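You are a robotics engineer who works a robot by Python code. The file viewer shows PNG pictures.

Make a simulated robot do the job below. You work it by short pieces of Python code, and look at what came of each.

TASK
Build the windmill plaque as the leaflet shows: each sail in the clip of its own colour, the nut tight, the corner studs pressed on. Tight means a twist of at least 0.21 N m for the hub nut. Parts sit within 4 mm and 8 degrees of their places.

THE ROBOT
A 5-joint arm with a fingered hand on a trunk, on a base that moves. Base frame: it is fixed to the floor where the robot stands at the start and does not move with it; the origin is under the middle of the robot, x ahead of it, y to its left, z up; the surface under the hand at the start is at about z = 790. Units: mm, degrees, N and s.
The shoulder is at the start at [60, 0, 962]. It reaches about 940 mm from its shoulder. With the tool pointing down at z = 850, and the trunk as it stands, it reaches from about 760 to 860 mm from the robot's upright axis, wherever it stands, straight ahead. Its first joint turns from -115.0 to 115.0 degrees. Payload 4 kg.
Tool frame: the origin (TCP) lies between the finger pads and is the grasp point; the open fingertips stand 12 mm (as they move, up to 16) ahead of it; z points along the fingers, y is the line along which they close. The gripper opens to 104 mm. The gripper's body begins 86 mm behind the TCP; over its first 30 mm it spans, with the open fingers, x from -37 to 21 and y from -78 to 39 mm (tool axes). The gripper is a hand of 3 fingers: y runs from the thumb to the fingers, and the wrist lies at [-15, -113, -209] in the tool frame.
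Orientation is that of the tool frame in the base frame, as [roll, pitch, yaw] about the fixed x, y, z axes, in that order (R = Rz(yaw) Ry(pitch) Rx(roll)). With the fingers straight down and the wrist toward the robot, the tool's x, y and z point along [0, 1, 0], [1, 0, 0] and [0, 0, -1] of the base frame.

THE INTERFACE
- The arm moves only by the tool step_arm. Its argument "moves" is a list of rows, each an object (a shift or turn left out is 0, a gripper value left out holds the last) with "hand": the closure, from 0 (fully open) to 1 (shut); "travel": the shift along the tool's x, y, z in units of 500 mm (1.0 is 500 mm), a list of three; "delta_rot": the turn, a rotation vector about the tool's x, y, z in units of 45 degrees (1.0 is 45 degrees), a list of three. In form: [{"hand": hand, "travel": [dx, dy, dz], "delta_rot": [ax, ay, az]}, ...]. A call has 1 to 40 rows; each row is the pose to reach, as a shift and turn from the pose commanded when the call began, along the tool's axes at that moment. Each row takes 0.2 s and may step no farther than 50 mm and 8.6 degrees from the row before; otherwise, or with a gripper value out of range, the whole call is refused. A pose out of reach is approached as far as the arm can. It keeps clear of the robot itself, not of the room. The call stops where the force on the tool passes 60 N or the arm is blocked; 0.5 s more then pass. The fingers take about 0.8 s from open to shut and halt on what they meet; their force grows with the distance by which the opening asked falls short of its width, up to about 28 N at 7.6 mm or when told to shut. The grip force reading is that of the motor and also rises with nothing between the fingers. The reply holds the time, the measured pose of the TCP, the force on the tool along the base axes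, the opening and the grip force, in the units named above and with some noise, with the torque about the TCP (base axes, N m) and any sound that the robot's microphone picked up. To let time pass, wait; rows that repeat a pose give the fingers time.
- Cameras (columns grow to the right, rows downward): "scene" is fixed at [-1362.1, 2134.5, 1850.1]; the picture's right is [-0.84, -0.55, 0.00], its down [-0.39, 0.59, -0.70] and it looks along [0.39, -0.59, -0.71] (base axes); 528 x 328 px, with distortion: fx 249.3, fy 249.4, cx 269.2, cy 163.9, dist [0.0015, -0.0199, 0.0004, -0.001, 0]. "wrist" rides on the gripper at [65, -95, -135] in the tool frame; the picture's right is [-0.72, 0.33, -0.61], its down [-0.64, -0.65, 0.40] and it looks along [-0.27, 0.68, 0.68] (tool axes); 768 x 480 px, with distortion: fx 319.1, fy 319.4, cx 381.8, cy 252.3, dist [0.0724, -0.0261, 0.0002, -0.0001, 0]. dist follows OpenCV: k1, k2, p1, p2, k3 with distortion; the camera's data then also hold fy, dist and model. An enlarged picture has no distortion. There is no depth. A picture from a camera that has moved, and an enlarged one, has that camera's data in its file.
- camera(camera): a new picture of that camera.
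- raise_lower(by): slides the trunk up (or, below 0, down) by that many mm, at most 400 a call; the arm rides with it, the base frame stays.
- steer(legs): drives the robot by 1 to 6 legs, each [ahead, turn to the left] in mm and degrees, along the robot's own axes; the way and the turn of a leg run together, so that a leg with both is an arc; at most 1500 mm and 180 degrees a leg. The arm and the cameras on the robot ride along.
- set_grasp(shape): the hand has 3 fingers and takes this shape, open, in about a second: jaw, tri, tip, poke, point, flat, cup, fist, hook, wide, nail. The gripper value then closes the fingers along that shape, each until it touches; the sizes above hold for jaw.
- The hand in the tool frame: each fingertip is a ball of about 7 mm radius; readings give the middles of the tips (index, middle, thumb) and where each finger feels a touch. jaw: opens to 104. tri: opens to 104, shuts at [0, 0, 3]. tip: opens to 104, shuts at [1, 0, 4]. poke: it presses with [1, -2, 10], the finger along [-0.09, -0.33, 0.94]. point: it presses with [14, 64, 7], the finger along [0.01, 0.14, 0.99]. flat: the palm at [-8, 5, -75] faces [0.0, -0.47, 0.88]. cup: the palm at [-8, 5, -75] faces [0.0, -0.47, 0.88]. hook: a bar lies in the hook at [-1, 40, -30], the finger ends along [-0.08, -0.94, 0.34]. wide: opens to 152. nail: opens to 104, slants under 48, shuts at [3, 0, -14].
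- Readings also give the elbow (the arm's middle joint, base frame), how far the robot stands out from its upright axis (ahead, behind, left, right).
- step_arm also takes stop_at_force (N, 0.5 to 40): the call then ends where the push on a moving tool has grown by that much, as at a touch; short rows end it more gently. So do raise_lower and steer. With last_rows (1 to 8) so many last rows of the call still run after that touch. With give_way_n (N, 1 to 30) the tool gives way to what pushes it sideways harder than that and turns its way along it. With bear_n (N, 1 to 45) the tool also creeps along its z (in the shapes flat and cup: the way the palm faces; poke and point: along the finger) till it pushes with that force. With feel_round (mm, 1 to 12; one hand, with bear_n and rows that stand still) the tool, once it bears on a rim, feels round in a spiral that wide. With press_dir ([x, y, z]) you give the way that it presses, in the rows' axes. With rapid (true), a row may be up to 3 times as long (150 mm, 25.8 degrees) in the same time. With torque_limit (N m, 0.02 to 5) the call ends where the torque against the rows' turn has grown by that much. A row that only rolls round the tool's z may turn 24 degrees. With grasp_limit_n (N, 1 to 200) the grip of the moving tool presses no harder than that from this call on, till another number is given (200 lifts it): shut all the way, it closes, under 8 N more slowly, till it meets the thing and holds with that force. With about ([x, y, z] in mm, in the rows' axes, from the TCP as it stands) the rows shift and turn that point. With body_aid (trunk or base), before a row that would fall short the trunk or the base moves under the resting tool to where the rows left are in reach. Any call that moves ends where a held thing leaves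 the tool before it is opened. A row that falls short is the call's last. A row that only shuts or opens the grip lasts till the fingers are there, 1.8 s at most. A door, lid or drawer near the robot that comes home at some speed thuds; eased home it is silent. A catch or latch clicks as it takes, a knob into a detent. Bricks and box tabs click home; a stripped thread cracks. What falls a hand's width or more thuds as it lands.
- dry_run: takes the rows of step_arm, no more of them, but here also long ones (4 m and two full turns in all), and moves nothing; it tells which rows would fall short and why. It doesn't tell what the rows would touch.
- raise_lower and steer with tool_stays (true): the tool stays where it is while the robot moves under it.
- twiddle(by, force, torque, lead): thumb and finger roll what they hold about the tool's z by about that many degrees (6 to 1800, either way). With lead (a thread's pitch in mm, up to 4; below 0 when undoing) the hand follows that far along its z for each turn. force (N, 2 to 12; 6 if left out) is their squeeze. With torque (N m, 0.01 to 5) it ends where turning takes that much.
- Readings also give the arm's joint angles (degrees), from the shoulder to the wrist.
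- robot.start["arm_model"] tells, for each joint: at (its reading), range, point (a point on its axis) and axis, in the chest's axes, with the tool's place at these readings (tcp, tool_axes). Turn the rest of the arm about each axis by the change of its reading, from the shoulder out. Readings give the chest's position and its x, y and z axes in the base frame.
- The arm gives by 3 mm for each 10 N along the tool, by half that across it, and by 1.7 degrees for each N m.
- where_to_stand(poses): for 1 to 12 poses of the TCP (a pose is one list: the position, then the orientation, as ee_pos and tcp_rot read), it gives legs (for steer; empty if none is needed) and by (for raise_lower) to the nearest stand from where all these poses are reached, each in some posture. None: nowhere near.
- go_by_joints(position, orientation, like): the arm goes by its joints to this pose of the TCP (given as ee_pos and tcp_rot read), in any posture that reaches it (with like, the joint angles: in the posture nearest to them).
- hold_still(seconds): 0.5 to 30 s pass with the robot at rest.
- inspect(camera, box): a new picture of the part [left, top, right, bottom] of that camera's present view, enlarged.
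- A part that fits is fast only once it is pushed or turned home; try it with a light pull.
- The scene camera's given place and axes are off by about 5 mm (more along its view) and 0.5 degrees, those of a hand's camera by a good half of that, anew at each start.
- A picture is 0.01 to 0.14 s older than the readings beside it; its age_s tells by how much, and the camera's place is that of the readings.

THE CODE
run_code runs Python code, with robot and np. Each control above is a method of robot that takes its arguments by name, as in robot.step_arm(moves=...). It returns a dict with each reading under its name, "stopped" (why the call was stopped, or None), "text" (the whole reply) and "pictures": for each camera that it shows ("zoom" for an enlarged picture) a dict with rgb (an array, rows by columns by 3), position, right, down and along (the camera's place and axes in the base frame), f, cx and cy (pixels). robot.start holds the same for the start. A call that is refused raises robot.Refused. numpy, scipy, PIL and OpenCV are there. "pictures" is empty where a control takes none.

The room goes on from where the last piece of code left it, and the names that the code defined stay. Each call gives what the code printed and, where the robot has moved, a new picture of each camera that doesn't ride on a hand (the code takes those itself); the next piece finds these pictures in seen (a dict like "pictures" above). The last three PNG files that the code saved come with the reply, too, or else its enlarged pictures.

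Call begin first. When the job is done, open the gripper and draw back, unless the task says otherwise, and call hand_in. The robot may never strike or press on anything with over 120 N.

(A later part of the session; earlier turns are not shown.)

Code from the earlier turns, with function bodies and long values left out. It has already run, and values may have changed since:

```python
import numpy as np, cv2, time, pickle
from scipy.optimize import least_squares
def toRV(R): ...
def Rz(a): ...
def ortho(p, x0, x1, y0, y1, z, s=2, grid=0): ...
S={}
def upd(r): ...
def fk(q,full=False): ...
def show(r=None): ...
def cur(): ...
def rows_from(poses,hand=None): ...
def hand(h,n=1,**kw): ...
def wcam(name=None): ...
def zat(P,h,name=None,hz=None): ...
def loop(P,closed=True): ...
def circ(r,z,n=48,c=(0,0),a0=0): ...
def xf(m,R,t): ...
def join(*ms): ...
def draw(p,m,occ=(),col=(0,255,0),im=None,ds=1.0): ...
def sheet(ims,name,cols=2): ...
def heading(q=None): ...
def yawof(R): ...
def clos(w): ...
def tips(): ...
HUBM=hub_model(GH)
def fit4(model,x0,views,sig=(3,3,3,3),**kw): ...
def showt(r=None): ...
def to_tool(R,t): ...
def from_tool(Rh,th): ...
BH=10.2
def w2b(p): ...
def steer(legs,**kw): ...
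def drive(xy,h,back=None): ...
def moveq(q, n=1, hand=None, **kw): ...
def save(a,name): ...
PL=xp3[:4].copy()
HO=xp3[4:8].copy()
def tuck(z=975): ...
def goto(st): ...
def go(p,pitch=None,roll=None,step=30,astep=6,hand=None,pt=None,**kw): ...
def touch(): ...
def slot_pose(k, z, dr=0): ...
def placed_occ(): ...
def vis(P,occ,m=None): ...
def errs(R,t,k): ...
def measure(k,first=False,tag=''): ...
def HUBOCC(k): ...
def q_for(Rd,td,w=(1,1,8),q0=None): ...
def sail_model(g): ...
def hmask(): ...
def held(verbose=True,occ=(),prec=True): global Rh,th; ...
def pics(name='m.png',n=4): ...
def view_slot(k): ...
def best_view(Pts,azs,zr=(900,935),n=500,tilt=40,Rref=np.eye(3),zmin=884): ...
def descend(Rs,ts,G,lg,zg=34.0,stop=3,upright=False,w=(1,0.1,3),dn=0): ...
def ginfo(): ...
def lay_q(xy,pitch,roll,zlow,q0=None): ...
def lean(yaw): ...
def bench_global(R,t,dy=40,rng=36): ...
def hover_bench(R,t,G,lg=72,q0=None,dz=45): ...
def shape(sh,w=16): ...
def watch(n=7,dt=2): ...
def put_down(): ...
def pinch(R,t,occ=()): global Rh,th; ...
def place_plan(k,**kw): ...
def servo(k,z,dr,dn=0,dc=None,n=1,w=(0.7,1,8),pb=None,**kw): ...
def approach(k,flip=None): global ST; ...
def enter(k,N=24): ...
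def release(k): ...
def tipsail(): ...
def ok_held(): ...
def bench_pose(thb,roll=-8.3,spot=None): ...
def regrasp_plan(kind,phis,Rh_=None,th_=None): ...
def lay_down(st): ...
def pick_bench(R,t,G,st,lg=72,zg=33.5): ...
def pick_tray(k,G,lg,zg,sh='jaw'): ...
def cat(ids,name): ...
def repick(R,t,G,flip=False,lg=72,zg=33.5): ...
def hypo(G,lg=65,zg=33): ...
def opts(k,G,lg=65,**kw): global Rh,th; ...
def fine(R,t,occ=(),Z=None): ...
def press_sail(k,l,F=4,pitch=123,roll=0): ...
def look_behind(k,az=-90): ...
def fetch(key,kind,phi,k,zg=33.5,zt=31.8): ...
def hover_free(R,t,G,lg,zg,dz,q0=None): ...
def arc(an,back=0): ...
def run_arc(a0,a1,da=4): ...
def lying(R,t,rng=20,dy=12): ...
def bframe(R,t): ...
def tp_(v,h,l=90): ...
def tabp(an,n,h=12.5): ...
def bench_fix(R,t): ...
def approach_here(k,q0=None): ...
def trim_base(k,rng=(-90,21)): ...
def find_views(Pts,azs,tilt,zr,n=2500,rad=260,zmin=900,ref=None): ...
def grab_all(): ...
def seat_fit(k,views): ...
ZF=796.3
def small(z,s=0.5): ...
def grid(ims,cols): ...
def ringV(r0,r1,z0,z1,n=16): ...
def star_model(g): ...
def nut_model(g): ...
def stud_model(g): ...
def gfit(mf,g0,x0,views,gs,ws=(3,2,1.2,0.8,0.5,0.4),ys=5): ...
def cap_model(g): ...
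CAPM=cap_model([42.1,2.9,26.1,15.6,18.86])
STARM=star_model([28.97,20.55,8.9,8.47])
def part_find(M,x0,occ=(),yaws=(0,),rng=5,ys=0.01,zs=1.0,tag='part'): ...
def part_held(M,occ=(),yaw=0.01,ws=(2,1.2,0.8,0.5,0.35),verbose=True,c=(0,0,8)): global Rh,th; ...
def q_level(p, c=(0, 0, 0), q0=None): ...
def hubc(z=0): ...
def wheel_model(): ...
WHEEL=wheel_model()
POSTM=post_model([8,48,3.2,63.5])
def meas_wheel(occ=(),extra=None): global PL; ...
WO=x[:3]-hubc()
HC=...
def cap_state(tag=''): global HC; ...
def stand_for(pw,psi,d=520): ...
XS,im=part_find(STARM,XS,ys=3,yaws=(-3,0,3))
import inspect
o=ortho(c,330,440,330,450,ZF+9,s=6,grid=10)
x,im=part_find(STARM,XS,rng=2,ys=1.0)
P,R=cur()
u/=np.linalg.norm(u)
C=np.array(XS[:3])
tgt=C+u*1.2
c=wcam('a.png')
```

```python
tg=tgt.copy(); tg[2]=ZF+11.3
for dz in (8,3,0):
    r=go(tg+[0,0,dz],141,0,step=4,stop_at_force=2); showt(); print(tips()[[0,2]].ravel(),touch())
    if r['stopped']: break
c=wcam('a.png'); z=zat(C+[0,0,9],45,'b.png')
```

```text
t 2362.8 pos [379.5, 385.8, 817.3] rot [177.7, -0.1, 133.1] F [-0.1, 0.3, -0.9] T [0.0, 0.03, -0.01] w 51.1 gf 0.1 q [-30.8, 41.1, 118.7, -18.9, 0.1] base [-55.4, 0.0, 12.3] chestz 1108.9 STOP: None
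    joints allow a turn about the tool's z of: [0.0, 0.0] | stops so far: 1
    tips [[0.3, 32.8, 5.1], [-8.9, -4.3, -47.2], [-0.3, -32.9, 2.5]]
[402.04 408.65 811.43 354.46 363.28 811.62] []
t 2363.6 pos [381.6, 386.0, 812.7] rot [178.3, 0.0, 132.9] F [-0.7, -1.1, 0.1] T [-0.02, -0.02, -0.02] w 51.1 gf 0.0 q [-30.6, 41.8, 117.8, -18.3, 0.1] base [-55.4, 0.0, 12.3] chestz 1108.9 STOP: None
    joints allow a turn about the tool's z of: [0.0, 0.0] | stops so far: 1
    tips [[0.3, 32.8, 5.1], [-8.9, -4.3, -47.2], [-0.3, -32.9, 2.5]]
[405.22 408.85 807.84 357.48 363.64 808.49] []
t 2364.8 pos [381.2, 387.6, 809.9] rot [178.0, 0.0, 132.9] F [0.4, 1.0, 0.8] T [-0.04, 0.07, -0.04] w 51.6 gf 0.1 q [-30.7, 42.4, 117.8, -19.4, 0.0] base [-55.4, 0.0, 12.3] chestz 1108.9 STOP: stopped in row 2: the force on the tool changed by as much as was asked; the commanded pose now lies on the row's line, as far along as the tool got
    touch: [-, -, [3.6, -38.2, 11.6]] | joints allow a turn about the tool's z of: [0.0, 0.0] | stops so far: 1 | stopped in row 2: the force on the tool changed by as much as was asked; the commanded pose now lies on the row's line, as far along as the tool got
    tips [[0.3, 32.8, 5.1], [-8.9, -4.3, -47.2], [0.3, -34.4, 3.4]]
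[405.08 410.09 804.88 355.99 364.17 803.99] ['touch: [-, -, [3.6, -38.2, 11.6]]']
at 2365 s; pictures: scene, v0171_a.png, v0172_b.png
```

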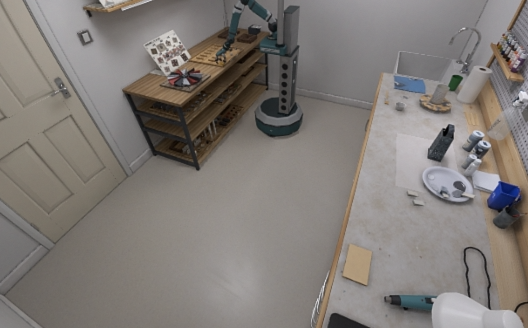

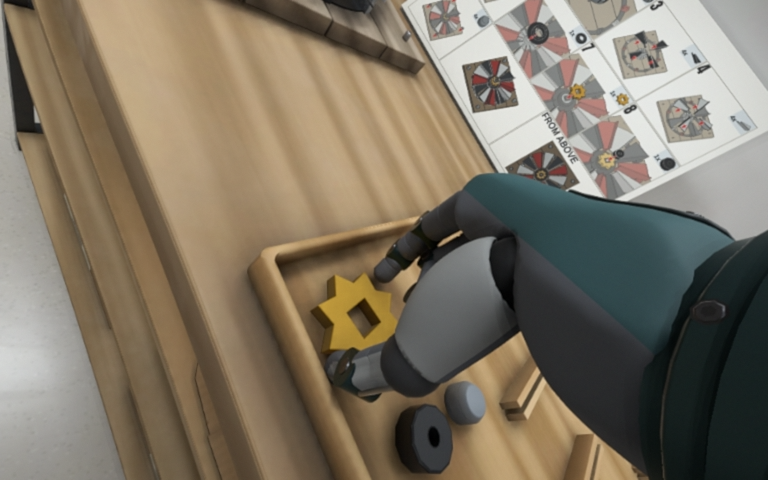

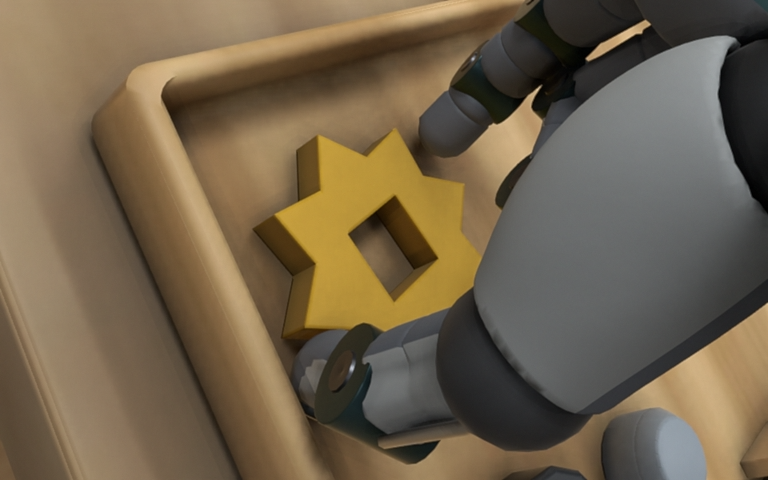

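```python
P,R=cur()
r=go([380.6,386.6,809.3],142.3,0,step=4); showt(); print(tips()[[0,2]].ravel(),touch())
r=hand(clos(47),2); showt(); print(touch())
r=hand(1.0,3,grasp_limit_n=5); showt(); print(tips()[[0,2]].ravel(),touch())
z=zat(C+[0,0,9],45,'b.png')
```

```text
t 2365.4 pos [380.9, 387.2, 810.2] rot [179.3, 0.1, 133.1] F [-0.5, 0.0, 0.7] T [0.02, 0.01, -0.01] w 52.0 gf 0.1 q [-30.7, 42.2, 117.1, -17.0, -0.1] base [-55.4, 0.0, 12.3] chestz 1108.9 STOP: None
    joints allow a turn about the tool's z of: [0.0, 0.0] | stops so far: 1
    tips [[0.3, 32.8, 5.1], [-8.9, -4.3, -47.2], [0.3, -34.4, 3.4]]
[404.13 409.28 804.24 355.11 363.3  805.11] []
t 2366.4 pos [380.6, 387.0, 810.1] rot [179.3, 0.1, 133.1] F [0.4, 0.2, -0.3] T [0.01, -0.02, -0.02] w 47.3 gf 0.2 q [-30.7, 42.2, 117.2, -17.1, -0.1] base [-55.4, 0.0, 12.3] chestz 1108.9 STOP: None
    mean force: [-0.1, -0.14, 0.2] | joints allow a turn about the tool's z of: [0.0, 0.0] | stops so far: 1
    tips [[-0.1, 29.8, 3.5], [-8.9, -4.3, -47.2], [-0.1, -32.0, 3.1]]
[]
t 2367.9 pos [380.6, 387.0, 810.1] rot [179.3, 0.1, 133.1] F [0.3, 0.0, -0.5] T [0.03, 0.0, -0.01] w 40.9 gf 5.1 q [-30.7, 42.2, 117.2, -17.0, -0.1] base [-55.4, 0.0, 12.3] chestz 1108.9 STOP: None
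    mean force: [0.05, -0.27, 0.14] | touch: [[-0.9, 22.0, 4.8], -, [-0.4, -21.2, 3.9]] | joints allow a turn about the tool's z of: [0.0, 0.0] | stops so far: 1
    tips [[-0.2, 26.5, 3.3], [-8.7, -3.4, -54.5], [0.3, -28.5, 3.1]]
[399.2  403.87 805.46 358.75 366.6  805.08] ['touch: [[-0.9, 22.0, 4.8], -, [-0.4, -21.2, 3.9]]']
at 2368 s; pictures: scene, v0173_b.png
```

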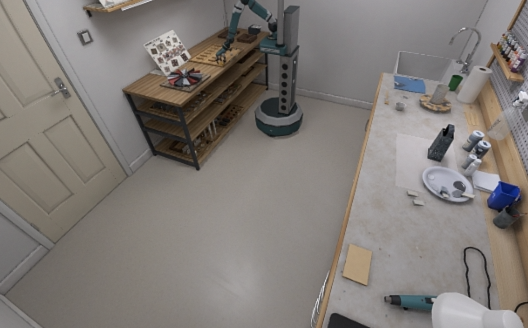

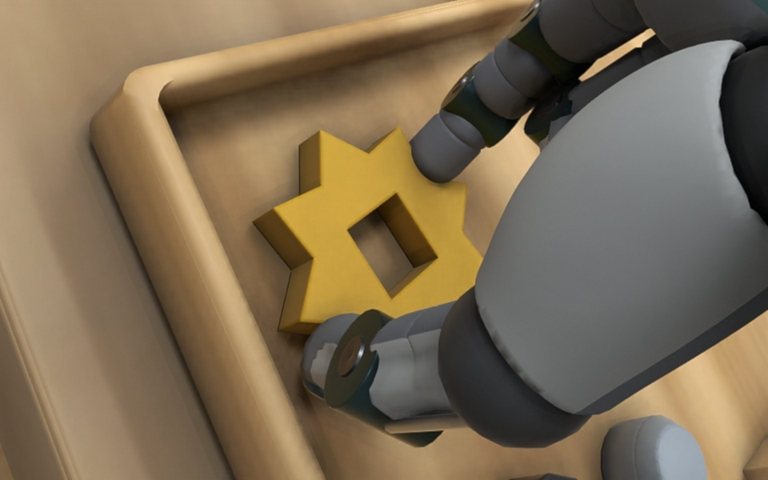

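```python
r=hand(clos(46),3); showt()
P,R=cur()
r=go([379.8,386.0,807.8],142.7,0,step=4); showt(); print(tips()[[0,2]].ravel(),touch())
r=hand(1.0,3,grasp_limit_n=5); showt(); print(tips()[[0,2]].ravel(),touch())
z=zat(C+[0,0,9],45,'b.png')
```

```text
t 2369.2 pos [380.6, 387.0, 810.1] rot [179.3, 0.1, 133.1] F [-0.1, 0.2, -0.6] T [-0.02, -0.02, 0.0] w 45.8 gf 0.1 q [-30.7, 42.2, 117.2, -17.1, -0.1] base [-55.4, 0.0, 12.3] chestz 1108.9 STOP: None
    mean force: [-0.06, 0.02, 0.13] | joints allow a turn about the tool's z of: [0.0, 0.0] | stops so far: 1
    tips [[0.1, 29.7, 3.8], [-8.8, -4.2, -47.9], [0.7, -29.6, 2.8]]
t 2369.7 pos [381.3, 386.5, 808.5] rot [179.8, 0.1, 133.1] F [-0.9, 0.0, 0.8] T [0.02, 0.0, 0.0] w 45.9 gf 0.0 q [-30.6, 42.3, 116.9, -16.4, -0.1] base [-55.4, 0.0, 12.3] chestz 1108.9 STOP: None
    joints allow a turn about the tool's z of: [0.0, 0.0] | stops so far: 1
    tips [[0.1, 29.7, 3.8], [-8.8, -4.7, -47.0], [0.7, -29.6, 2.8]]
[402.11 405.69 804.05 358.38 365.63 804.84] []
t 2371.1 pos [381.3, 386.5, 808.6] rot [179.8, 0.1, 133.1] F [-0.3, -0.2, -0.2] T [-0.02, 0.0, 0.0] w 40.4 gf 5.0 q [-30.6, 42.3, 116.9, -16.4, -0.1] base [-55.4, 0.0, 12.3] chestz 1108.9 STOP: None
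    mean force: [-0.07, 0.08, 0.21] | touch: [[-0.2, 21.4, 4.5], -, [0.1, -21.9, 2.9]] | joints allow a turn about the tool's z of: [0.0, 0.0] | stops so far: 1
    tips [[-0.1, 26.7, 3.9], [-8.6, -2.9, -54.3], [0.6, -26.6, 2.7]]
[399.99 403.4  803.99 360.57 367.51 804.99] ['touch: [[-0.2, 21.4, 4.5], -, [0.1, -21.9, 2.9]]']
at 2371 s; pictures: scene, v0174_b.png
```

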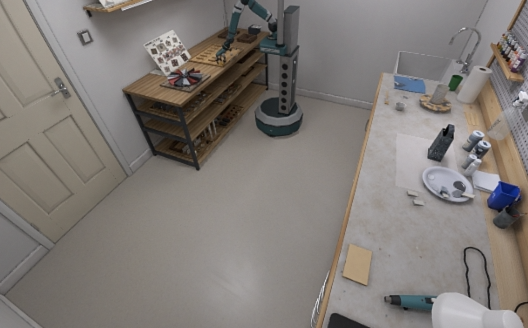

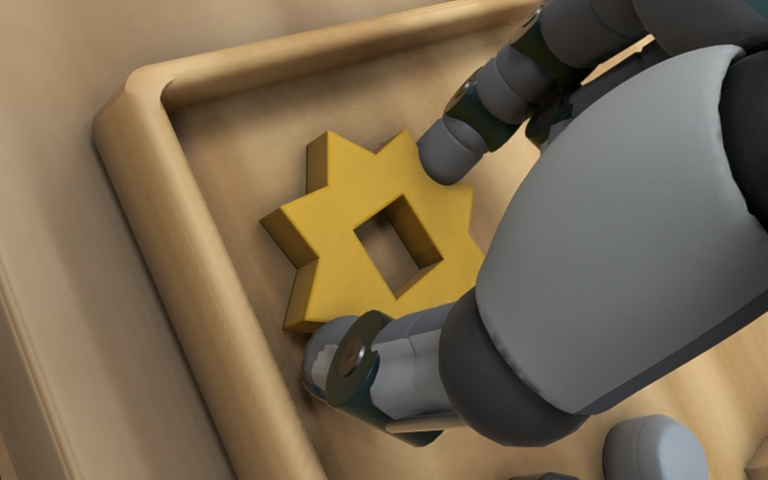

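```python
r=hand(clos(45),3); showt()
r=go([380.3,386.0,806.6],142.2,0,step=4); showt(); print(tips()[[0,2]].ravel(),touch())
r=hand(1.0,3,grasp_limit_n=5); showt(); print(tips()[[0,2]].ravel(),touch())
z=zat(C+[0,0,9],45,'b.png')
```

```text
t 2372.4 pos [381.3, 386.5, 808.6] rot [179.8, 0.1, 133.1] F [-0.7, -0.1, -0.5] T [0.0, -0.01, -0.01] w 44.1 gf 0.0 q [-30.6, 42.3, 116.9, -16.4, -0.1] base [-55.4, 0.0, 12.3] chestz 1108.9 STOP: None
    mean force: [-0.23, -0.12, -0.04] | joints allow a turn about the tool's z of: [0.0, 0.0] | stops so far: 1
    tips [[-0.3, 28.5, 4.0], [-9.2, -3.5, -48.2], [-0.9, -30.2, 3.4]]
t 2372.9 pos [380.0, 386.2, 807.4] rot [179.4, 0.1, 133.2] F [0.2, -1.4, 2.9] T [-0.06, 0.01, 0.01] w 44.4 gf 0.1 q [-30.7, 42.4, 117.0, -17.0, -0.1] base [-55.4, 0.0, 12.3] chestz 1109.0 STOP: None
    touch: [-, -, [3.0, -34.2, 11.8]] | joints allow a turn about the tool's z of: [0.0, 0.0] | stops so far: 1
    tips [[-0.3, 28.5, 4.0], [-9.4, -4.1, -47.1], [-1.5, -29.6, 3.2]]
[401.27 405.62 804.11 359.71 365.   804.28] ['touch: [-, -, [3.0, -34.2, 11.8]]']
t 2374.2 pos [379.6, 386.2, 807.5] rot [179.5, 0.1, 133.2] F [-0.5, -1.3, 2.8] T [-0.09, 0.06, 0.0] w 38.5 gf 5.1 q [-30.7, 42.4, 117.0, -16.9, -0.1] base [-55.4, 0.0, 12.3] chestz 1108.9 STOP: None
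    mean force: [-0.39, -1.33, 2.89] | touch: [[0.0, 21.0, 4.3], -, [1.3, -27.5, 6.9]] | joints allow a turn about the tool's z of: [0.0, 0.0] | stops so far: 1
    tips [[-0.2, 25.8, 4.0], [-9.3, -4.0, -53.7], [0.5, -28.9, 2.4]]
[398.86 403.56 803.8  358.47 366.64 804.9 ] ['touch: [[0.0, 21.0, 4.3], -, [1.3, -27.5, 6.9]]']
at 2374 s; pictures: scene, v0175_b.png
```

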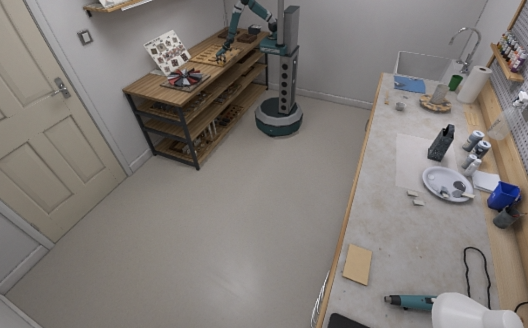

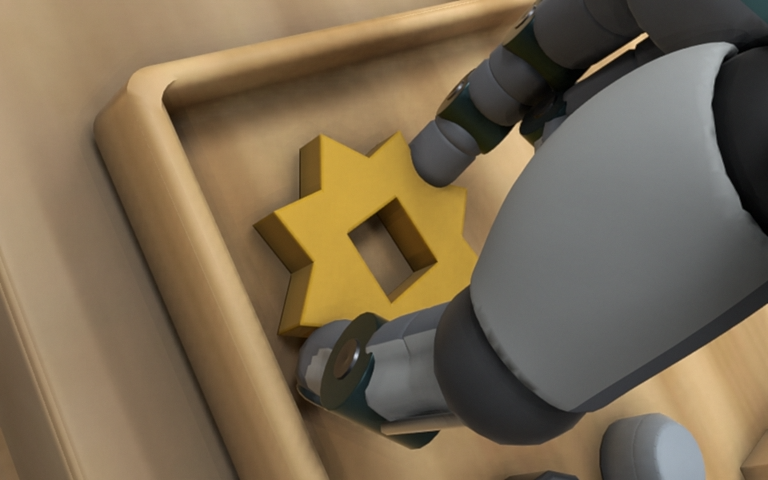

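```python
x,im=part_find(STARM,XS,rng=3,ys=2.0); XS2=x.copy()
Rh,th=to_tool(Rz(x[3]),x[:3])
P,R=cur()
r=go(P+[0.5,0.5,6],142.3,0,step=3); showt(); print(touch())
R_,t_,im1=part_held(STARM,yaw=2.0,c=(0,0,5)); print(t_)
r=go(P+[1,1,25],142.3,0,step=8); showt(); print(touch())
R_,t_,im2=part_held(STARM,yaw=2.0,c=(0,0,5)); print(t_)
sheet([im1,im2],'a.png',1)
```

```text
part [379.44 384.91 795.79  20.74] 0.99 340
t 2375.2 pos [380.3, 387.1, 813.8] rot [179.3, 0.0, 133.2] F [0.0, -0.2, -0.3] T [-0.03, 0.02, 0.01] w 38.3 gf 5.3 q [-30.7, 41.6, 117.3, -16.6, -0.1] base [-55.4, 0.0, 12.3] chestz 1108.9 STOP: None
    touch: [[0.0, 21.0, 3.5], -, [-0.1, -23.0, 2.9]] | joints allow a turn about the tool's z of: [0.0, 0.0] | stops so far: 1
    tips [[-0.2, 25.8, 4.0], [-9.0, -3.2, -57.4], [-0.7, -28.8, 3.1]]
['touch: [[0.0, 21.0, 3.5], -, [-0.1, -23.0, 2.9]]']
held shift [0.08 0.22 0.02] rpy [-0.03  0.1 ] 20.4 in 0.97 346 w 38.3 5.3 F [0.0, -0.2, -0.3]
[379.88 385.45 801.11]
t 2376.1 pos [381.4, 388.6, 834.3] rot [179.3, 0.1, 133.2] F [1.6, 0.7, -0.4] T [0.0, 0.03, -0.03] w 38.2 gf 5.0 q [-30.7, 38.7, 117.8, -14.2, -0.1] base [-55.4, 0.0, 12.3] chestz 1108.9 STOP: None
    touch: [[-0.9, 21.3, 4.0], -, [-0.3, -23.1, 2.6]] | joints allow a turn about the tool's z of: [0.0, 0.0] | stops so far: 1
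    tips [[-0.2, 25.8, 4.0], [-9.0, -3.2, -57.4], [-0.7, -28.8, 3.1]]
['touch: [[-0.9, 21.3, 4.0], -, [-0.3, -23.1, 2.6]]']
held shift [ 0.18  0.07 -0.19] rpy [-0.16 -0.38] 20.5 in 0.97 348 w 38.2 5.0 F [1.6, 0.7, -0.4]
[381.02 386.45 820.44]
at 2376 s; pictures: scene, v0176_a.png
```

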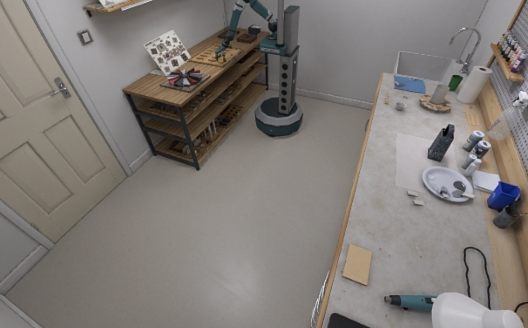

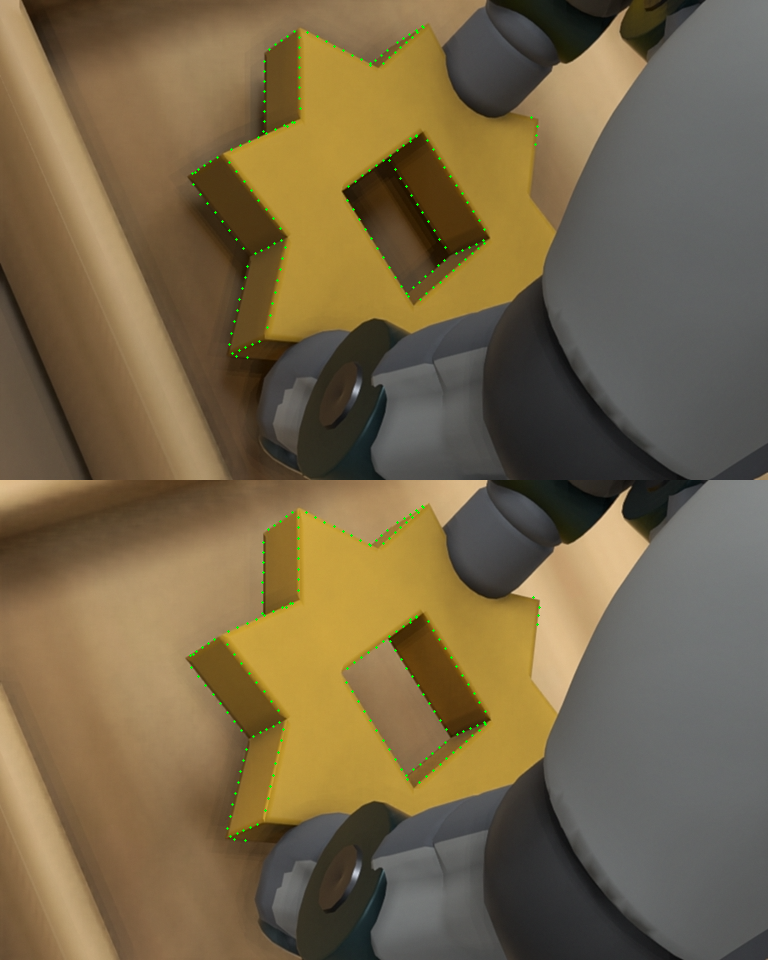

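```python
print(th)
r=upd(robot.hold_still(seconds=6)); 
R_,t_,im1=part_held(STARM,yaw=2.0,c=(0,0,5)); print(th)
r=hand(1.0,3,grasp_limit_n=7); showt(); print(touch())
r=upd(robot.hold_still(seconds=6)); 
R_,t_,im2=part_held(STARM,yaw=2.0,c=(0,0,5)); print(th,touch())
sheet([im1,im2],'a.png',1)
import dis
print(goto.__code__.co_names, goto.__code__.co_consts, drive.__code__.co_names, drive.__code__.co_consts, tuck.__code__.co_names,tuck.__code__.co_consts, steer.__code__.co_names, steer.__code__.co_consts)
```

```text
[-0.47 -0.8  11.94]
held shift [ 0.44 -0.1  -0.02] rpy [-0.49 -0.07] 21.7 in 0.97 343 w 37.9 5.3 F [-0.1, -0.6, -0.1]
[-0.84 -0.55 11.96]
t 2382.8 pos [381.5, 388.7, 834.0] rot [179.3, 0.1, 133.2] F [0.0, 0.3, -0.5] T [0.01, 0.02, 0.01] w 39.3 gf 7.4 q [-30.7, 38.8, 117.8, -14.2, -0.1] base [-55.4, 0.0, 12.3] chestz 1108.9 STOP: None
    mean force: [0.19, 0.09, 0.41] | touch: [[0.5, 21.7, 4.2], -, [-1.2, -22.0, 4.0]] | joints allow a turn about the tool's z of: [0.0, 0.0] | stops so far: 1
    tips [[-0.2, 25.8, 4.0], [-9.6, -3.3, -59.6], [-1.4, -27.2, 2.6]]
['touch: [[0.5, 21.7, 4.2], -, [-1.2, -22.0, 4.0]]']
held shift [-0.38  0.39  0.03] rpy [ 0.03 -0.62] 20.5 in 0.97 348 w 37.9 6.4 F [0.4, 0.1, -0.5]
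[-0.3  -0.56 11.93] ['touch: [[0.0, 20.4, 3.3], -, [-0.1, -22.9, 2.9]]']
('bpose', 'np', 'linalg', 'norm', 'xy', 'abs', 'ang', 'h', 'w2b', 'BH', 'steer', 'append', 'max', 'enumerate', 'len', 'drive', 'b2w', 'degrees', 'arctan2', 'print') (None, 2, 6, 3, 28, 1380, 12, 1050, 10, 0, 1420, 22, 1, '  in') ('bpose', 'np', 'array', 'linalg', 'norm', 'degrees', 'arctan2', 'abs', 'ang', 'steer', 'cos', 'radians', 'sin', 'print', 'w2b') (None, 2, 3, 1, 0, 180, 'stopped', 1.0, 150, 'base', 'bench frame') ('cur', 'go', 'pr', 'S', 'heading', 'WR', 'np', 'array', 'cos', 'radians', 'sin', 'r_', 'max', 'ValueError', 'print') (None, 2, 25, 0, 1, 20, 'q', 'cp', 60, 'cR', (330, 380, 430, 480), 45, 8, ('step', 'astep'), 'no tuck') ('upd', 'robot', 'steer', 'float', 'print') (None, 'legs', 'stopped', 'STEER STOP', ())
at 2389 s; pictures: scene, v0177_a.png
```

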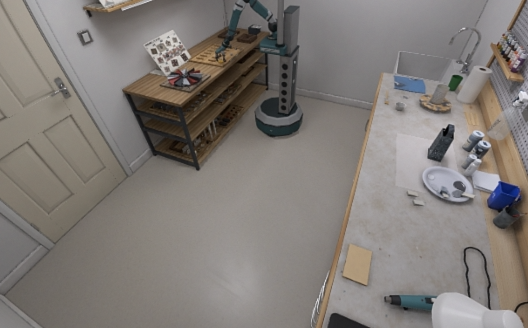

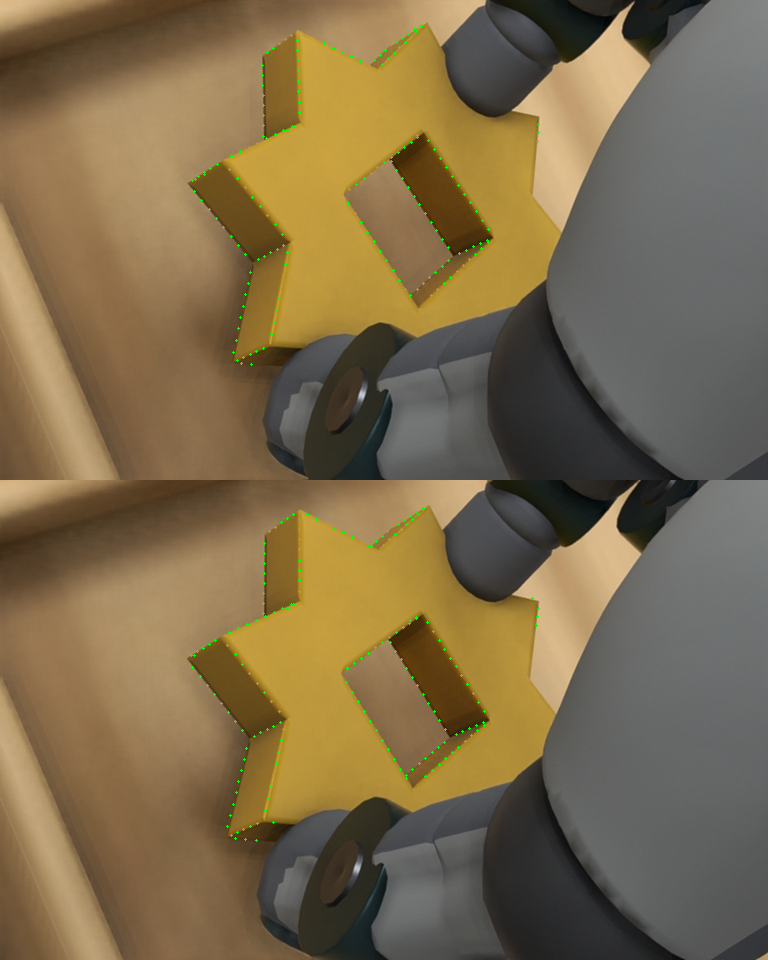

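```python
def jmove(q,dmax=25,amax=5,**kw):
    q0=np.array(S['q'],float); q=np.array(q,float)
    P0,R0_=fk(q0); P1,R1=fk(q)
    n=int(max(1,np.ceil(np.linalg.norm(P1-P0)*1.15/dmax),np.ceil(np.linalg.norm(toRV(R0_.T@R1))/amax)))
    assert n<=40,n
    ps=[fk(q0+(q-q0)*(0.5-0.5*np.cos(np.pi*(i+1)/n) if n>5 else (i+1)/n)) for i in range(n)]
    return upd(robot.step_arm(moves=rows_from(ps),**kw))
def swing(hb):
    # arm heading (bench frame)
    q=np.array(S['q'],float); q[0]-= (hb+BH-heading()); return jmove(q)
def bb():
    b=S['r']['robot x, y, heading']; return np.r_[w2b(b[:2]),b[2]-BH]
P,R=cur()
r=go([P[0]+20,P[1]+20,935],142.3,0,step=20); show()
print(bb(), w2b(cur()[0][:2]))
st=stand_for(PL[:2],23.0); print(st, w2b(st[0]) if hasattr(st,'__getitem__') else vars(st))
swing(10); show(); print(heading()-BH)
```

```text
t 2390.4 pos [401.8, 405.7, 938.8] rot [179.3, 0.1, 133.2] F [-0.4, -0.1, -1.0] T [-0.05, 0.02, -0.02] w 37.8 gf 7.1 q [-30.7, 27.2, 113.0, 2.1, -0.1] base [-55.4, 0.0, 12.3] chestz 1108.9 STOP: None
    touch: [[0.0, 20.8, 4.5], -, [0.9, -22.7, 3.2]] | joints allow a turn about the tool's z of: [0.0, 0.0] | stops so far: 1
[-54.52   9.81   2.1 ] [466.42 328.31]
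Stand(b=[ 18. 525.] h=0.0 z=1110) {'xy': array([-75.07, 519.57]), 'h': 10.2, 'z': 1110}
t 2393.0 pos [521.9, 221.8, 936.7] rot [178.9, -0.4, 109.9] F [0.1, 0.1, 0.1] T [0.01, -0.02, 0.02] w 38.2 gf 7.3 q [-7.9, 27.4, 113.3, 1.3, 0.6] base [-55.4, 0.0, 12.3] chestz 1108.9 STOP: None
    touch: [[0.2, 20.5, 4.3], -, [-0.4, -21.9, 3.0]] | joints allow a turn about the tool's z of: [0.0, 0.0] | stops so far: 1
10.092086051764245
at 2393 s; pictures: scene
```

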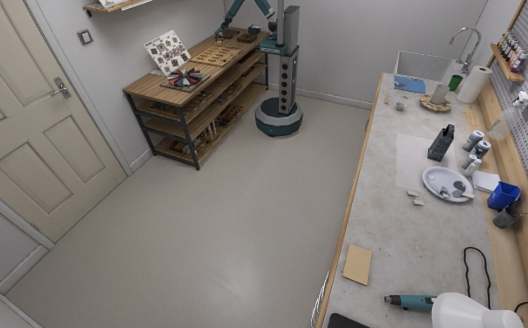

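```python
for i in range(3):
    b=bb(); need=80.3-b[2]; a=need/(3-i)
    steer([[0,a]]); swing(8 if i<2 else 23); print(bb(),w2b(cur()[0][:2]),S['r']['width'],touch())
b=bb(); print(S['r']['stands out'])
steer([[440,0]]); print(bb(),w2b(cur()[0][:2]),S['r']['width'],touch()); show()
R_,t_,im2=part_held(STARM,yaw=2.0,c=(0,0,5)); print(th)
c=wcam('a.png')
```

```text
[-57.31  12.95  28.7 ] [549.69 131.27] 38.2 ['touch: [[0.1, 22.0, 4.3], -, [0.5, -21.3, 2.8]]']
[-54.83   7.53  53.7 ] [532.22 151.77] 38.8 ['touch: [[-0.2, 22.5, 4.3], -, [-1.5, -22.4, 3.6]]']
[-54.9  11.1  80.6] [464.17 302.11] 38.8 ['touch: [[0.3, 21.7, 4.2], -, [-1.3, -21.9, 2.7]]']
[411.0, 286.0, 326.0, 512.0]
[ 15.53 441.53  80.9 ] [533.12 732.95] 38.2 ['touch: [[-0.5, 21.6, 3.3], -, [0.1, -21.9, 2.4]]']
t 2408.9 pos [394.7, 814.9, 934.6] rot [179.1, -0.1, 123.2] F [0.3, 0.5, -0.2] T [0.0, 0.01, -0.02] w 38.2 gf 7.0 q [57.9, 27.7, 113.1, 1.4, 0.1] base [-62.9, 437.3, 91.1] chestz 1110.3 STOP: None
    touch: [[-0.5, 21.6, 3.3], -, [0.1, -21.9, 2.4]] | stops so far: 1
held shift [0.01 0.43 0.64] rpy [0.41 0.24] 10.2 in 0.86 339 w 38.2 7.0 F [0.3, 0.5, -0.2]
[ 0.06 -0.31 11.29]
at 2409 s; pictures: scene, v0178_a.png
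```

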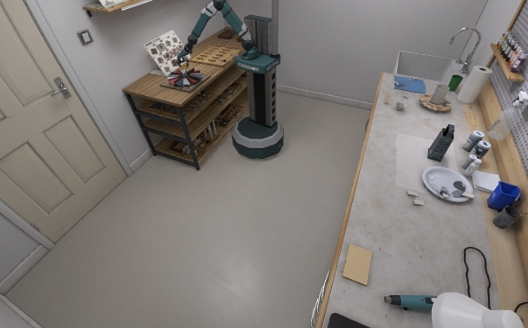

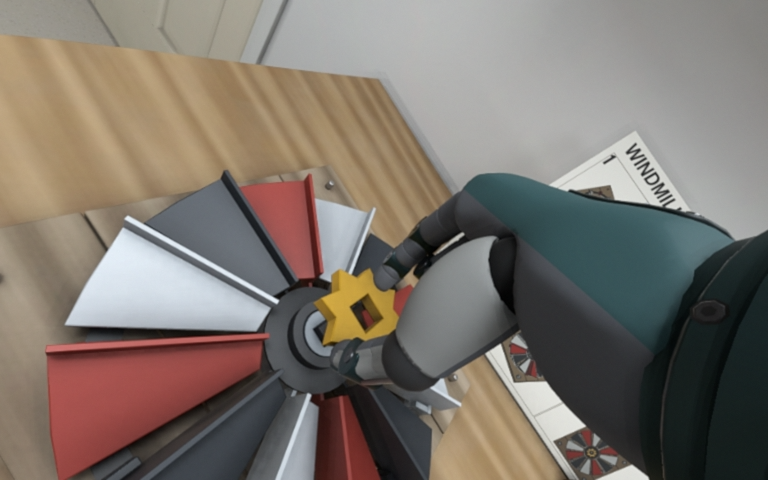

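```python
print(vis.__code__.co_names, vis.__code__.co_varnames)
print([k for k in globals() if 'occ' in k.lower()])
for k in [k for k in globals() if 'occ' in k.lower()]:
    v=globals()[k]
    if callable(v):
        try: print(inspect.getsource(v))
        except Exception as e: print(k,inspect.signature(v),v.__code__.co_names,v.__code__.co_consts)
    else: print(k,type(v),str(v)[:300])
print(HC,WO,PL,HO,hubc())
print(type(STARM), [getattr(a,'shape',None) for a in (STARM.values() if isinstance(STARM,dict) else STARM)], STARM.keys() if isinstance(STARM,dict) else '')
```

```text
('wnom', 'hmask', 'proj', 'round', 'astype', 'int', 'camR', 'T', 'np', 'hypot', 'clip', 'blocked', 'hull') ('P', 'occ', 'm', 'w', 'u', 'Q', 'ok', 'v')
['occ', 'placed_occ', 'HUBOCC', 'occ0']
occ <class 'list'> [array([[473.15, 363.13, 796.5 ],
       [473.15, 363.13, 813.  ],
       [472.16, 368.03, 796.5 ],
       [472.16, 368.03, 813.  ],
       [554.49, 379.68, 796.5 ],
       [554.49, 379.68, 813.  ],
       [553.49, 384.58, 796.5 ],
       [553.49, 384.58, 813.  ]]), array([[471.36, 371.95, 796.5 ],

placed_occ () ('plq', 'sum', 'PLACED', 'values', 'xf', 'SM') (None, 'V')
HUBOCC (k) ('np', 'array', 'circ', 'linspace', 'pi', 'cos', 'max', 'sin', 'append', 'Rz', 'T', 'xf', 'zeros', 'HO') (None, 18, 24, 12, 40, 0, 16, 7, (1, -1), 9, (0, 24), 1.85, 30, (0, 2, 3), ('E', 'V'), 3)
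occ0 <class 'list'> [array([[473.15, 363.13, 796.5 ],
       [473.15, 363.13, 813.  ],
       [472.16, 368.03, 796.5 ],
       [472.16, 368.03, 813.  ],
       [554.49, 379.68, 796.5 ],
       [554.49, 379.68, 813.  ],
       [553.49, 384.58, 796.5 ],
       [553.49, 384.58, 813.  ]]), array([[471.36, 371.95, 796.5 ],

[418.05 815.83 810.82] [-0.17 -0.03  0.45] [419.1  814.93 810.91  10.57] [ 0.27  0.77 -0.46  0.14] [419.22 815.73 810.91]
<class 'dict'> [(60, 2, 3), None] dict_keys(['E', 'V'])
at 2409 s; pictures: none, as the robot has not moved
```

```python
def star_occ():
    R,t=from_tool(Rh,th); P=np.vstack([circ(31,0,16),circ(31,9.5,16)]); return [P@R.T+t]
P,R=cur(); u=R[:,1].copy(); u[2]=0; u/=np.linalg.norm(u); v=np.array([-u[1],u[0],0])
tg=hubc(0)+u*35-v*18; tg[2]=905
for i in range(2): r=go(tg,142.3,0,step=15); 
show()
R_,t_,im2=part_held(STARM,yaw=2.0,c=(0,0,5)); print(th)
x,i=meas_wheel(star_occ()); print(x,i['in'],i['n'],x[:3]-WO)
c=wcam('a.png'); ims=i['f'](); save(ims[0],'b.png'); save(im2,'c.png')
```

```text
t 2410.6 pos [458.6, 818.4, 904.6] rot [179.1, 0.0, 120.4] F [-0.2, -0.5, -0.1] T [-0.02, 0.0, 0.0] w 37.4 gf 7.1 q [60.8, 37.9, 101.0, 3.2, 0.0] base [-62.9, 437.1, 91.1] chestz 1110.3 STOP: None
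    touch: [[-0.2, 21.6, 4.0], -, [-1.0, -22.0, 3.7]] | joints allow a turn about the tool's z of: [0.0, 0.0] | stops so far: 1
held shift [ 0.44 -0.5   0.18] rpy [-0.39 -1.76] 8.8 in 0.94 339 w 37.4 7.1 F [-0.2, -0.5, -0.1]
[-0.6  -0.17 11.12]
[418.24 817.63 812.86  10.21] 0.57 2202 [418.41 817.67 812.41]
at 2411 s; pictures: scene, v0179_a.png, v0180_b.png, v0181_c.png
```

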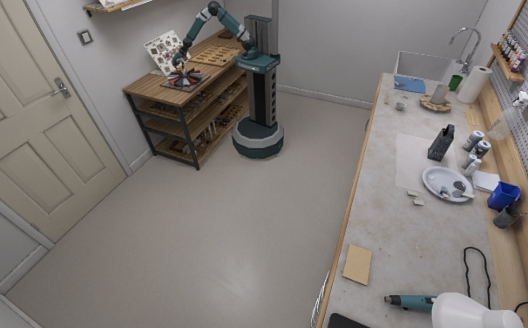

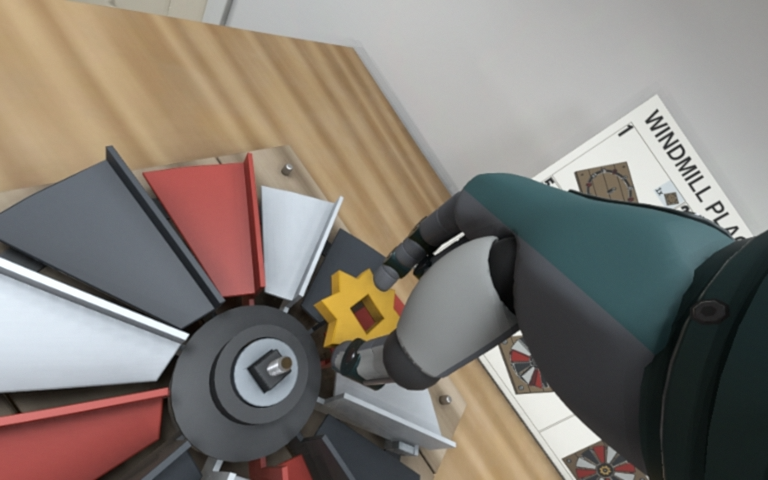

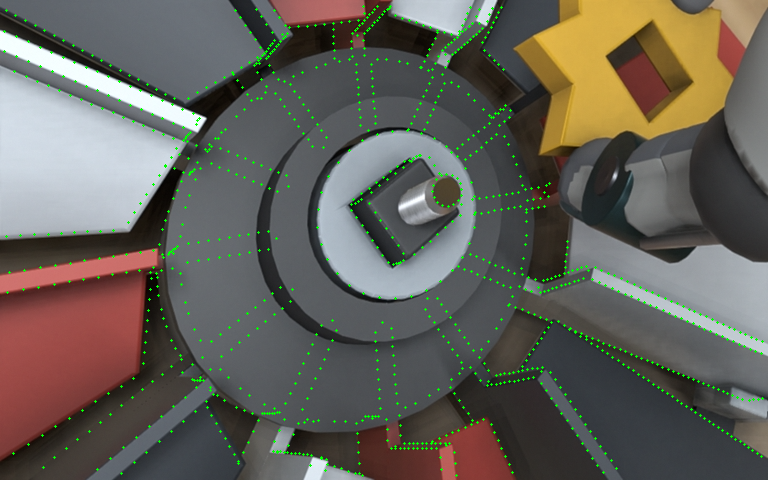

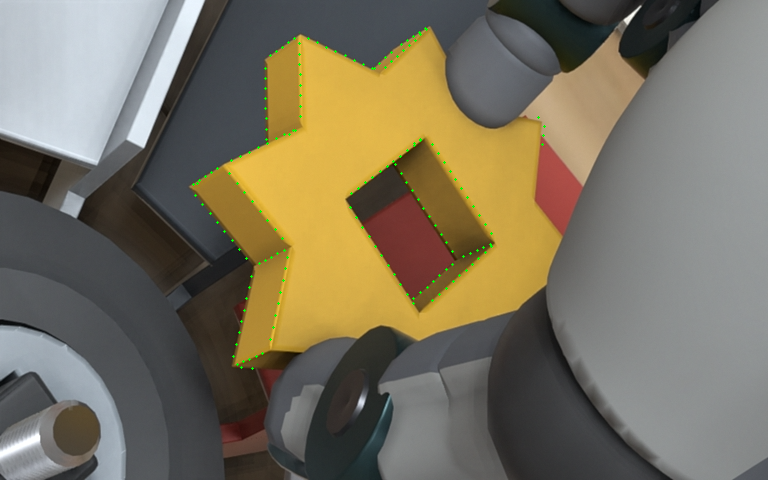

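```python
def levels(M):
    E=M['E'].reshape(-1,3); r=np.hypot(E[:,0],E[:,1]); return sorted(set(zip(np.round(E[:,2],1),np.round(r,1))))
print(levels(CAPM)); print(levels(POSTM)); print(type(CAPM['V']),len(CAPM['V']),type(POSTM['V']),len(POSTM['V']), [np.shape(a) for a in CAPM['V']][:5],[np.shape(a) for a in STARM['V']])
print(levels(HUBM)[-12:])
z=zat(np.r_[x[:2],PL[2]+50],22,'a.png',hz=18)
```

```text
[(np.float64(0.0), np.float64(18.9)), (np.float64(0.0), np.float64(42.1)), (np.float64(2.9), np.float64(42.1)), (np.float64(15.6), np.float64(18.9)), (np.float64(15.6), np.float64(26.1))]
[(np.float64(0.0), np.float64(11.3)), (np.float64(1.0), np.float64(11.1)), (np.float64(47.0), np.float64(11.1)), (np.float64(48.0), np.float64(11.3)), (np.float64(63.5), np.float64(3.2))]
<class 'list'> 32 <class 'list'> 2 [(8, 3), (8, 3), (8, 3), (8, 3), (8, 3)] [(8, 3), (8, 3), (8, 3), (8, 3), (8, 3), (8, 3), (8, 3), (8, 3), (12, 3), (12, 3), (12, 3), (12, 3)]
[(np.float64(0.0), np.float64(40.0)), (np.float64(6.9), np.float64(40.0)), (np.float64(24.0), np.float64(21.7)), (np.float64(24.0), np.float64(40.0)), (np.float64(39.9), np.float64(11.9)), (np.float64(39.9), np.float64(17.9))]
at 2411 s; pictures: v0182_a.png
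```

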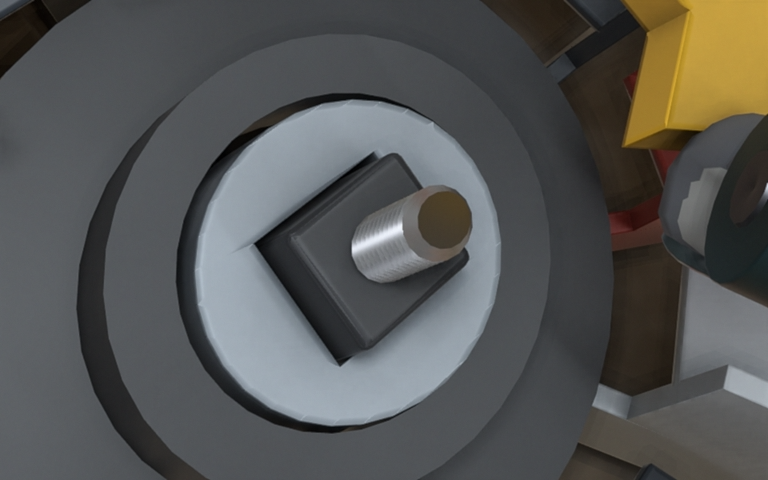

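```python
def M_(E,V=()): return {'E':np.array(E),'V':list(V)}
sq=lambda h,z: np.array([[h,h,z],[-h,h,z],[-h,-h,z],[h,-h,z]],float)
print(np.shape(loop(circ(4,48,16))))
capocc=[np.vstack([circ(41.5,24,24),circ(41.5,26.5,24),circ(25.5,39,24)])]
TOPM=M_(np.vstack([loop(circ(17.9,39.5,40)),loop(sq(8.45,39.5)),loop(circ(3.2,63.5,16)),loop(circ(4.0,48.0,16))]),
        [np.vstack([sq(7.8,30),sq(7.8,47.5)]),np.vstack([circ(3.9,48,16),circ(3.9,62.6,16),circ(3.1,63.4,16)])])
def meas_top(occ=(),x0=None):
    global HT
    x0=HT if x0 is None else x0; m=hmask(); V=[]; Rp=Rz(x0[3]); tp=x0[:3]
    for c in [(70,0),(-70,0),(0,70),(0,-70)]:
        P=Rp@[c[0],c[1],40]+tp; Pk=np.array([P+[a,b,0] for a in (-25,0,25) for b in (-25,0,25)])+[0,0,8]
        if vis(Pk,list(occ),m).sum()>=3:
            z=zat(P,48,hz=15)
            if z is not None: z['mask']=m; V.append(z)
    z0=zat(tp+[0,0,50],24,hz=16); z0['mask']=m
    W=xf(WHEEL,np.eye(3),WO); W={'E':W['E'],'V':list(W['V'])+capocc}
    M=join(W,TOPM)
    x,i=fit4(M,x0,V+[z0],sig=(2,2,2,0.3),occ=list(occ),ws=(2,1.2,0.7,0.5),ds=2)
    x2,i2=fit4(TOPM,x,[z0],sig=(1,1,0.02,0.02),occ=list(occ),ws=(1.0,0.7,0.5,0.35),ds=0.7)
    print('top',x,i['in'],i['n'],'| post',x2,i2['in'],i2['n'])
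    return x2,draw(z0,xf(join(TOPM,POSTM),Rz(x2[3]),x2[:3]),list(occ),ds=1.0)
HT=np.r_[x[:3]-WO,10.4]
HT,im=meas_top(star_occ()); save(im,'a.png')
```

```text
(16, 2, 3)
top [418.33 817.64 812.58  10.23] 0.75 1513 | post [418.3  817.54 812.58  10.23] 0.94 245
at 2411 s; pictures: v0183_a.png
```

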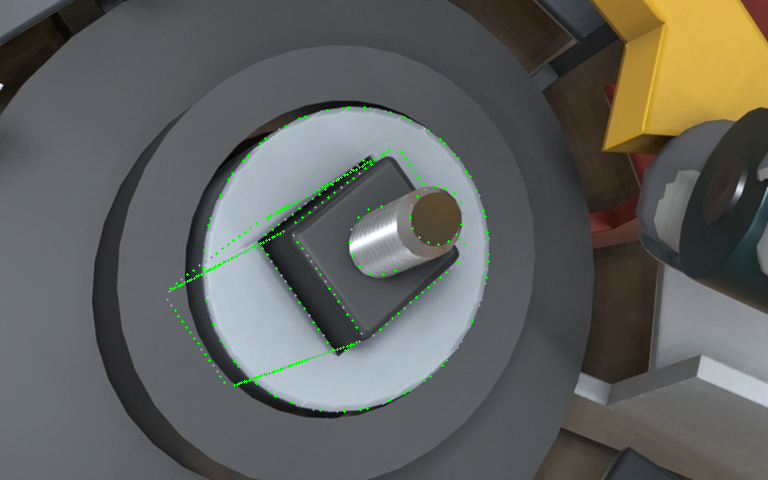

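```python
def star_to(dz,off=(0,0),**kw):
    p=np.r_[HT[:2]+np.array(off),HT[2]+dz]; q=q_level(p); r=moveq(q,**kw); return r
def star_err():
    R,t=from_tool(Rh,th); return np.r_[t[:2]-HT[:2],t[2]-HT[2],yawof(R)-HT[3]]
r=star_to(76,n=3); print(star_err())
r=star_to(69); print(star_err())
R_,t_,im2=part_held(STARM,yaw=2.0,c=(0,0,5)); print(th,star_err())
x,im=meas_top(star_occ()); print(x-HT)
sheet([im2,im],'a.png',1)
```

```text
[ 0.6  -0.79 75.59 -1.28]
[-1.05  0.31 69.22 -1.24]
held shift [-0.19  0.6  -0.27] rpy [0.52 0.36] 7.6 in 0.92 338 w 37.0 6.6 F [0.3, 0.9, 0.8]
[ 0.01 -0.02 11.4 ] [-1.24  0.91 68.95 -2.6 ]
top [417.89 815.92 811.72  10.26] 0.76 1548 | post [417.68 815.7  811.72  10.26] 1.0 38
[-0.63 -1.84 -0.86  0.04]
at 2412 s; pictures: scene, v0184_a.png
```

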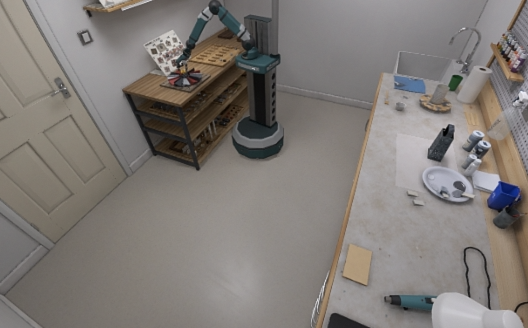

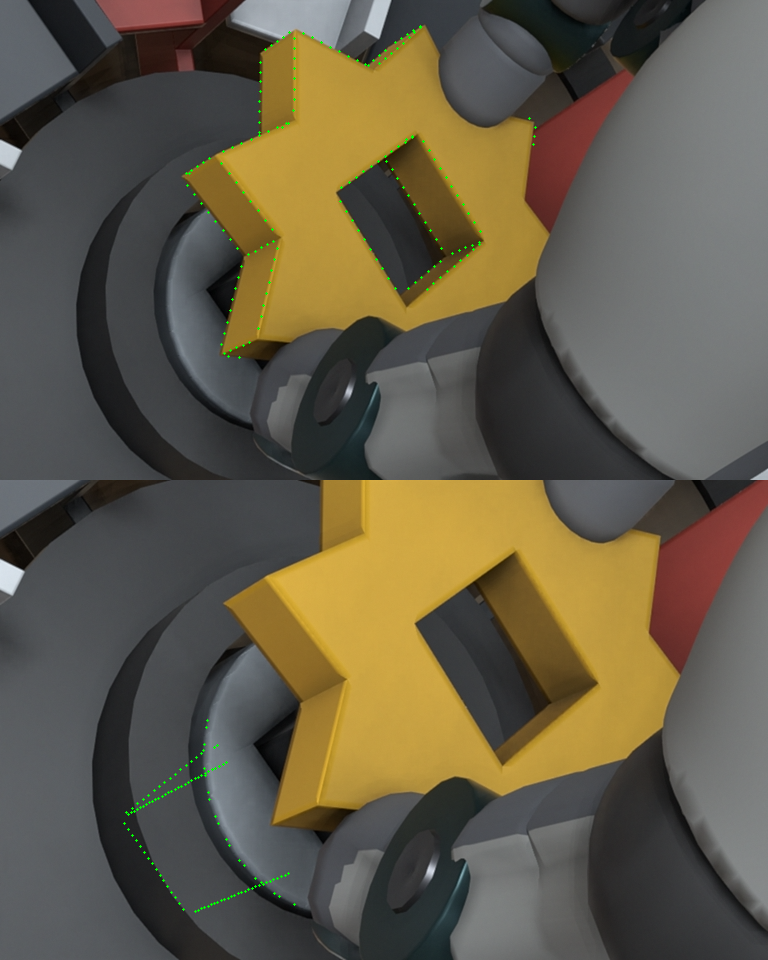

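```python
HT=np.r_[417.85,815.9,811.72,10.25]
def q_fit(p,yaw,wy=1.0,q0=None,c=(0,0,0)):
    c=np.array(c,float)
    def f(q):
        P,R=fk(q); Rr=R@Rh; a=Rr[:,2]; return np.r_[(P+R@(Rh@c+th)-p)*10,a[:2]*57.3,wy*((yawof(Rr)-yaw+180)%360-180)]
    s=least_squares(f,S['q'] if q0 is None else q0); return s.x,s.fun
show(); print(heading())
q,f=q_fit(HT[:3]+[0,0,58],HT[3]); print(q,f)
r=moveq(q,n=2,stop_at_force=2); show(); print(star_err())
R_,t_,im2=part_held(STARM,yaw=2.0,c=(0,0,5)); print(th,star_err())
x,im=meas_top(star_occ()); print(x-HT)
sheet([im2,im],'a.png',1)
```

```text
t 2412.3 pos [417.9, 818.3, 892.6] rot [-179.1, -1.3, 120.6] F [0.3, 0.9, 0.8] T [-0.02, -0.02, -0.04] w 37.0 gf 6.6 q [59.0, 35.5, 107.6, 0.8, 2.0] base [-62.9, 437.1, 91.1] chestz 1110.3 STOP: None
    touch: [[0.0, 22.7, 4.0], -, [0.4, -21.6, 3.4]] | joints allow a turn about the tool's z of: [0.0, 0.0] | stops so far: 1
32.17463496774613
[ 59.07  36.89 107.65  -0.74  -0.58] [-0.    0.01 -0.   -0.48  0.76 -0.6 ]
t 2413.2 pos [418.1, 816.0, 880.1] rot [-179.1, 0.5, 122.9] F [-0.1, -0.1, -0.5] T [0.01, 0.0, 0.02] w 37.8 gf 7.3 q [59.0, 36.8, 107.7, -0.8, -1.0] base [-62.9, 437.1, 91.1] chestz 1110.3 STOP: None
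    touch: [[0.3, 22.0, 4.3], -, [-0.9, -22.1, 3.6]] | joints allow a turn about the tool's z of: [0.0, 0.0] | stops so far: 1
[-0.13  0.28 58.68 -0.2 ]
held shift [ 0.07 -0.66  0.24] rpy [-1.28  0.82] 11.5 in 0.93 337 w 37.8 7.3 F [-0.1, -0.1, -0.5]
[-0.59 -0.32 11.17] [-0.06 -0.38 58.92  1.3 ]
Traceback (most recent call last):
  File "code232", line 11, in <module>
    x,im=meas_top(star_occ()); print(x-HT)
         ~~~~~~~~^^^^^^^^^^^^
  File "code230", line 19, in meas_top
    x2,i2=fit4(TOPM,x,[z0],sig=(1,1,0.02,0.02),occ=list(occ),ws=(1.0,0.7,0.5,0.35),ds=0.7)
          ~~~~^^^^^^^^^^^^^^^^^^^^^^^^^^^^^^^^^^^^^^^^^^^^^^^^^^^^^^^^^^^^^^^^^^^^^^^^^^^^
  File "code27", line 4, in fit4
    return efit(lambda x: xf(model,Rz(x[3]),x[:3]),x0,views,sig,**kw)
ValueError: need at least one array to concatenate
at 2413 s; pictures: scene, 3714_zoom.png, 3715_zoom.png, 3716_zoom.png
```

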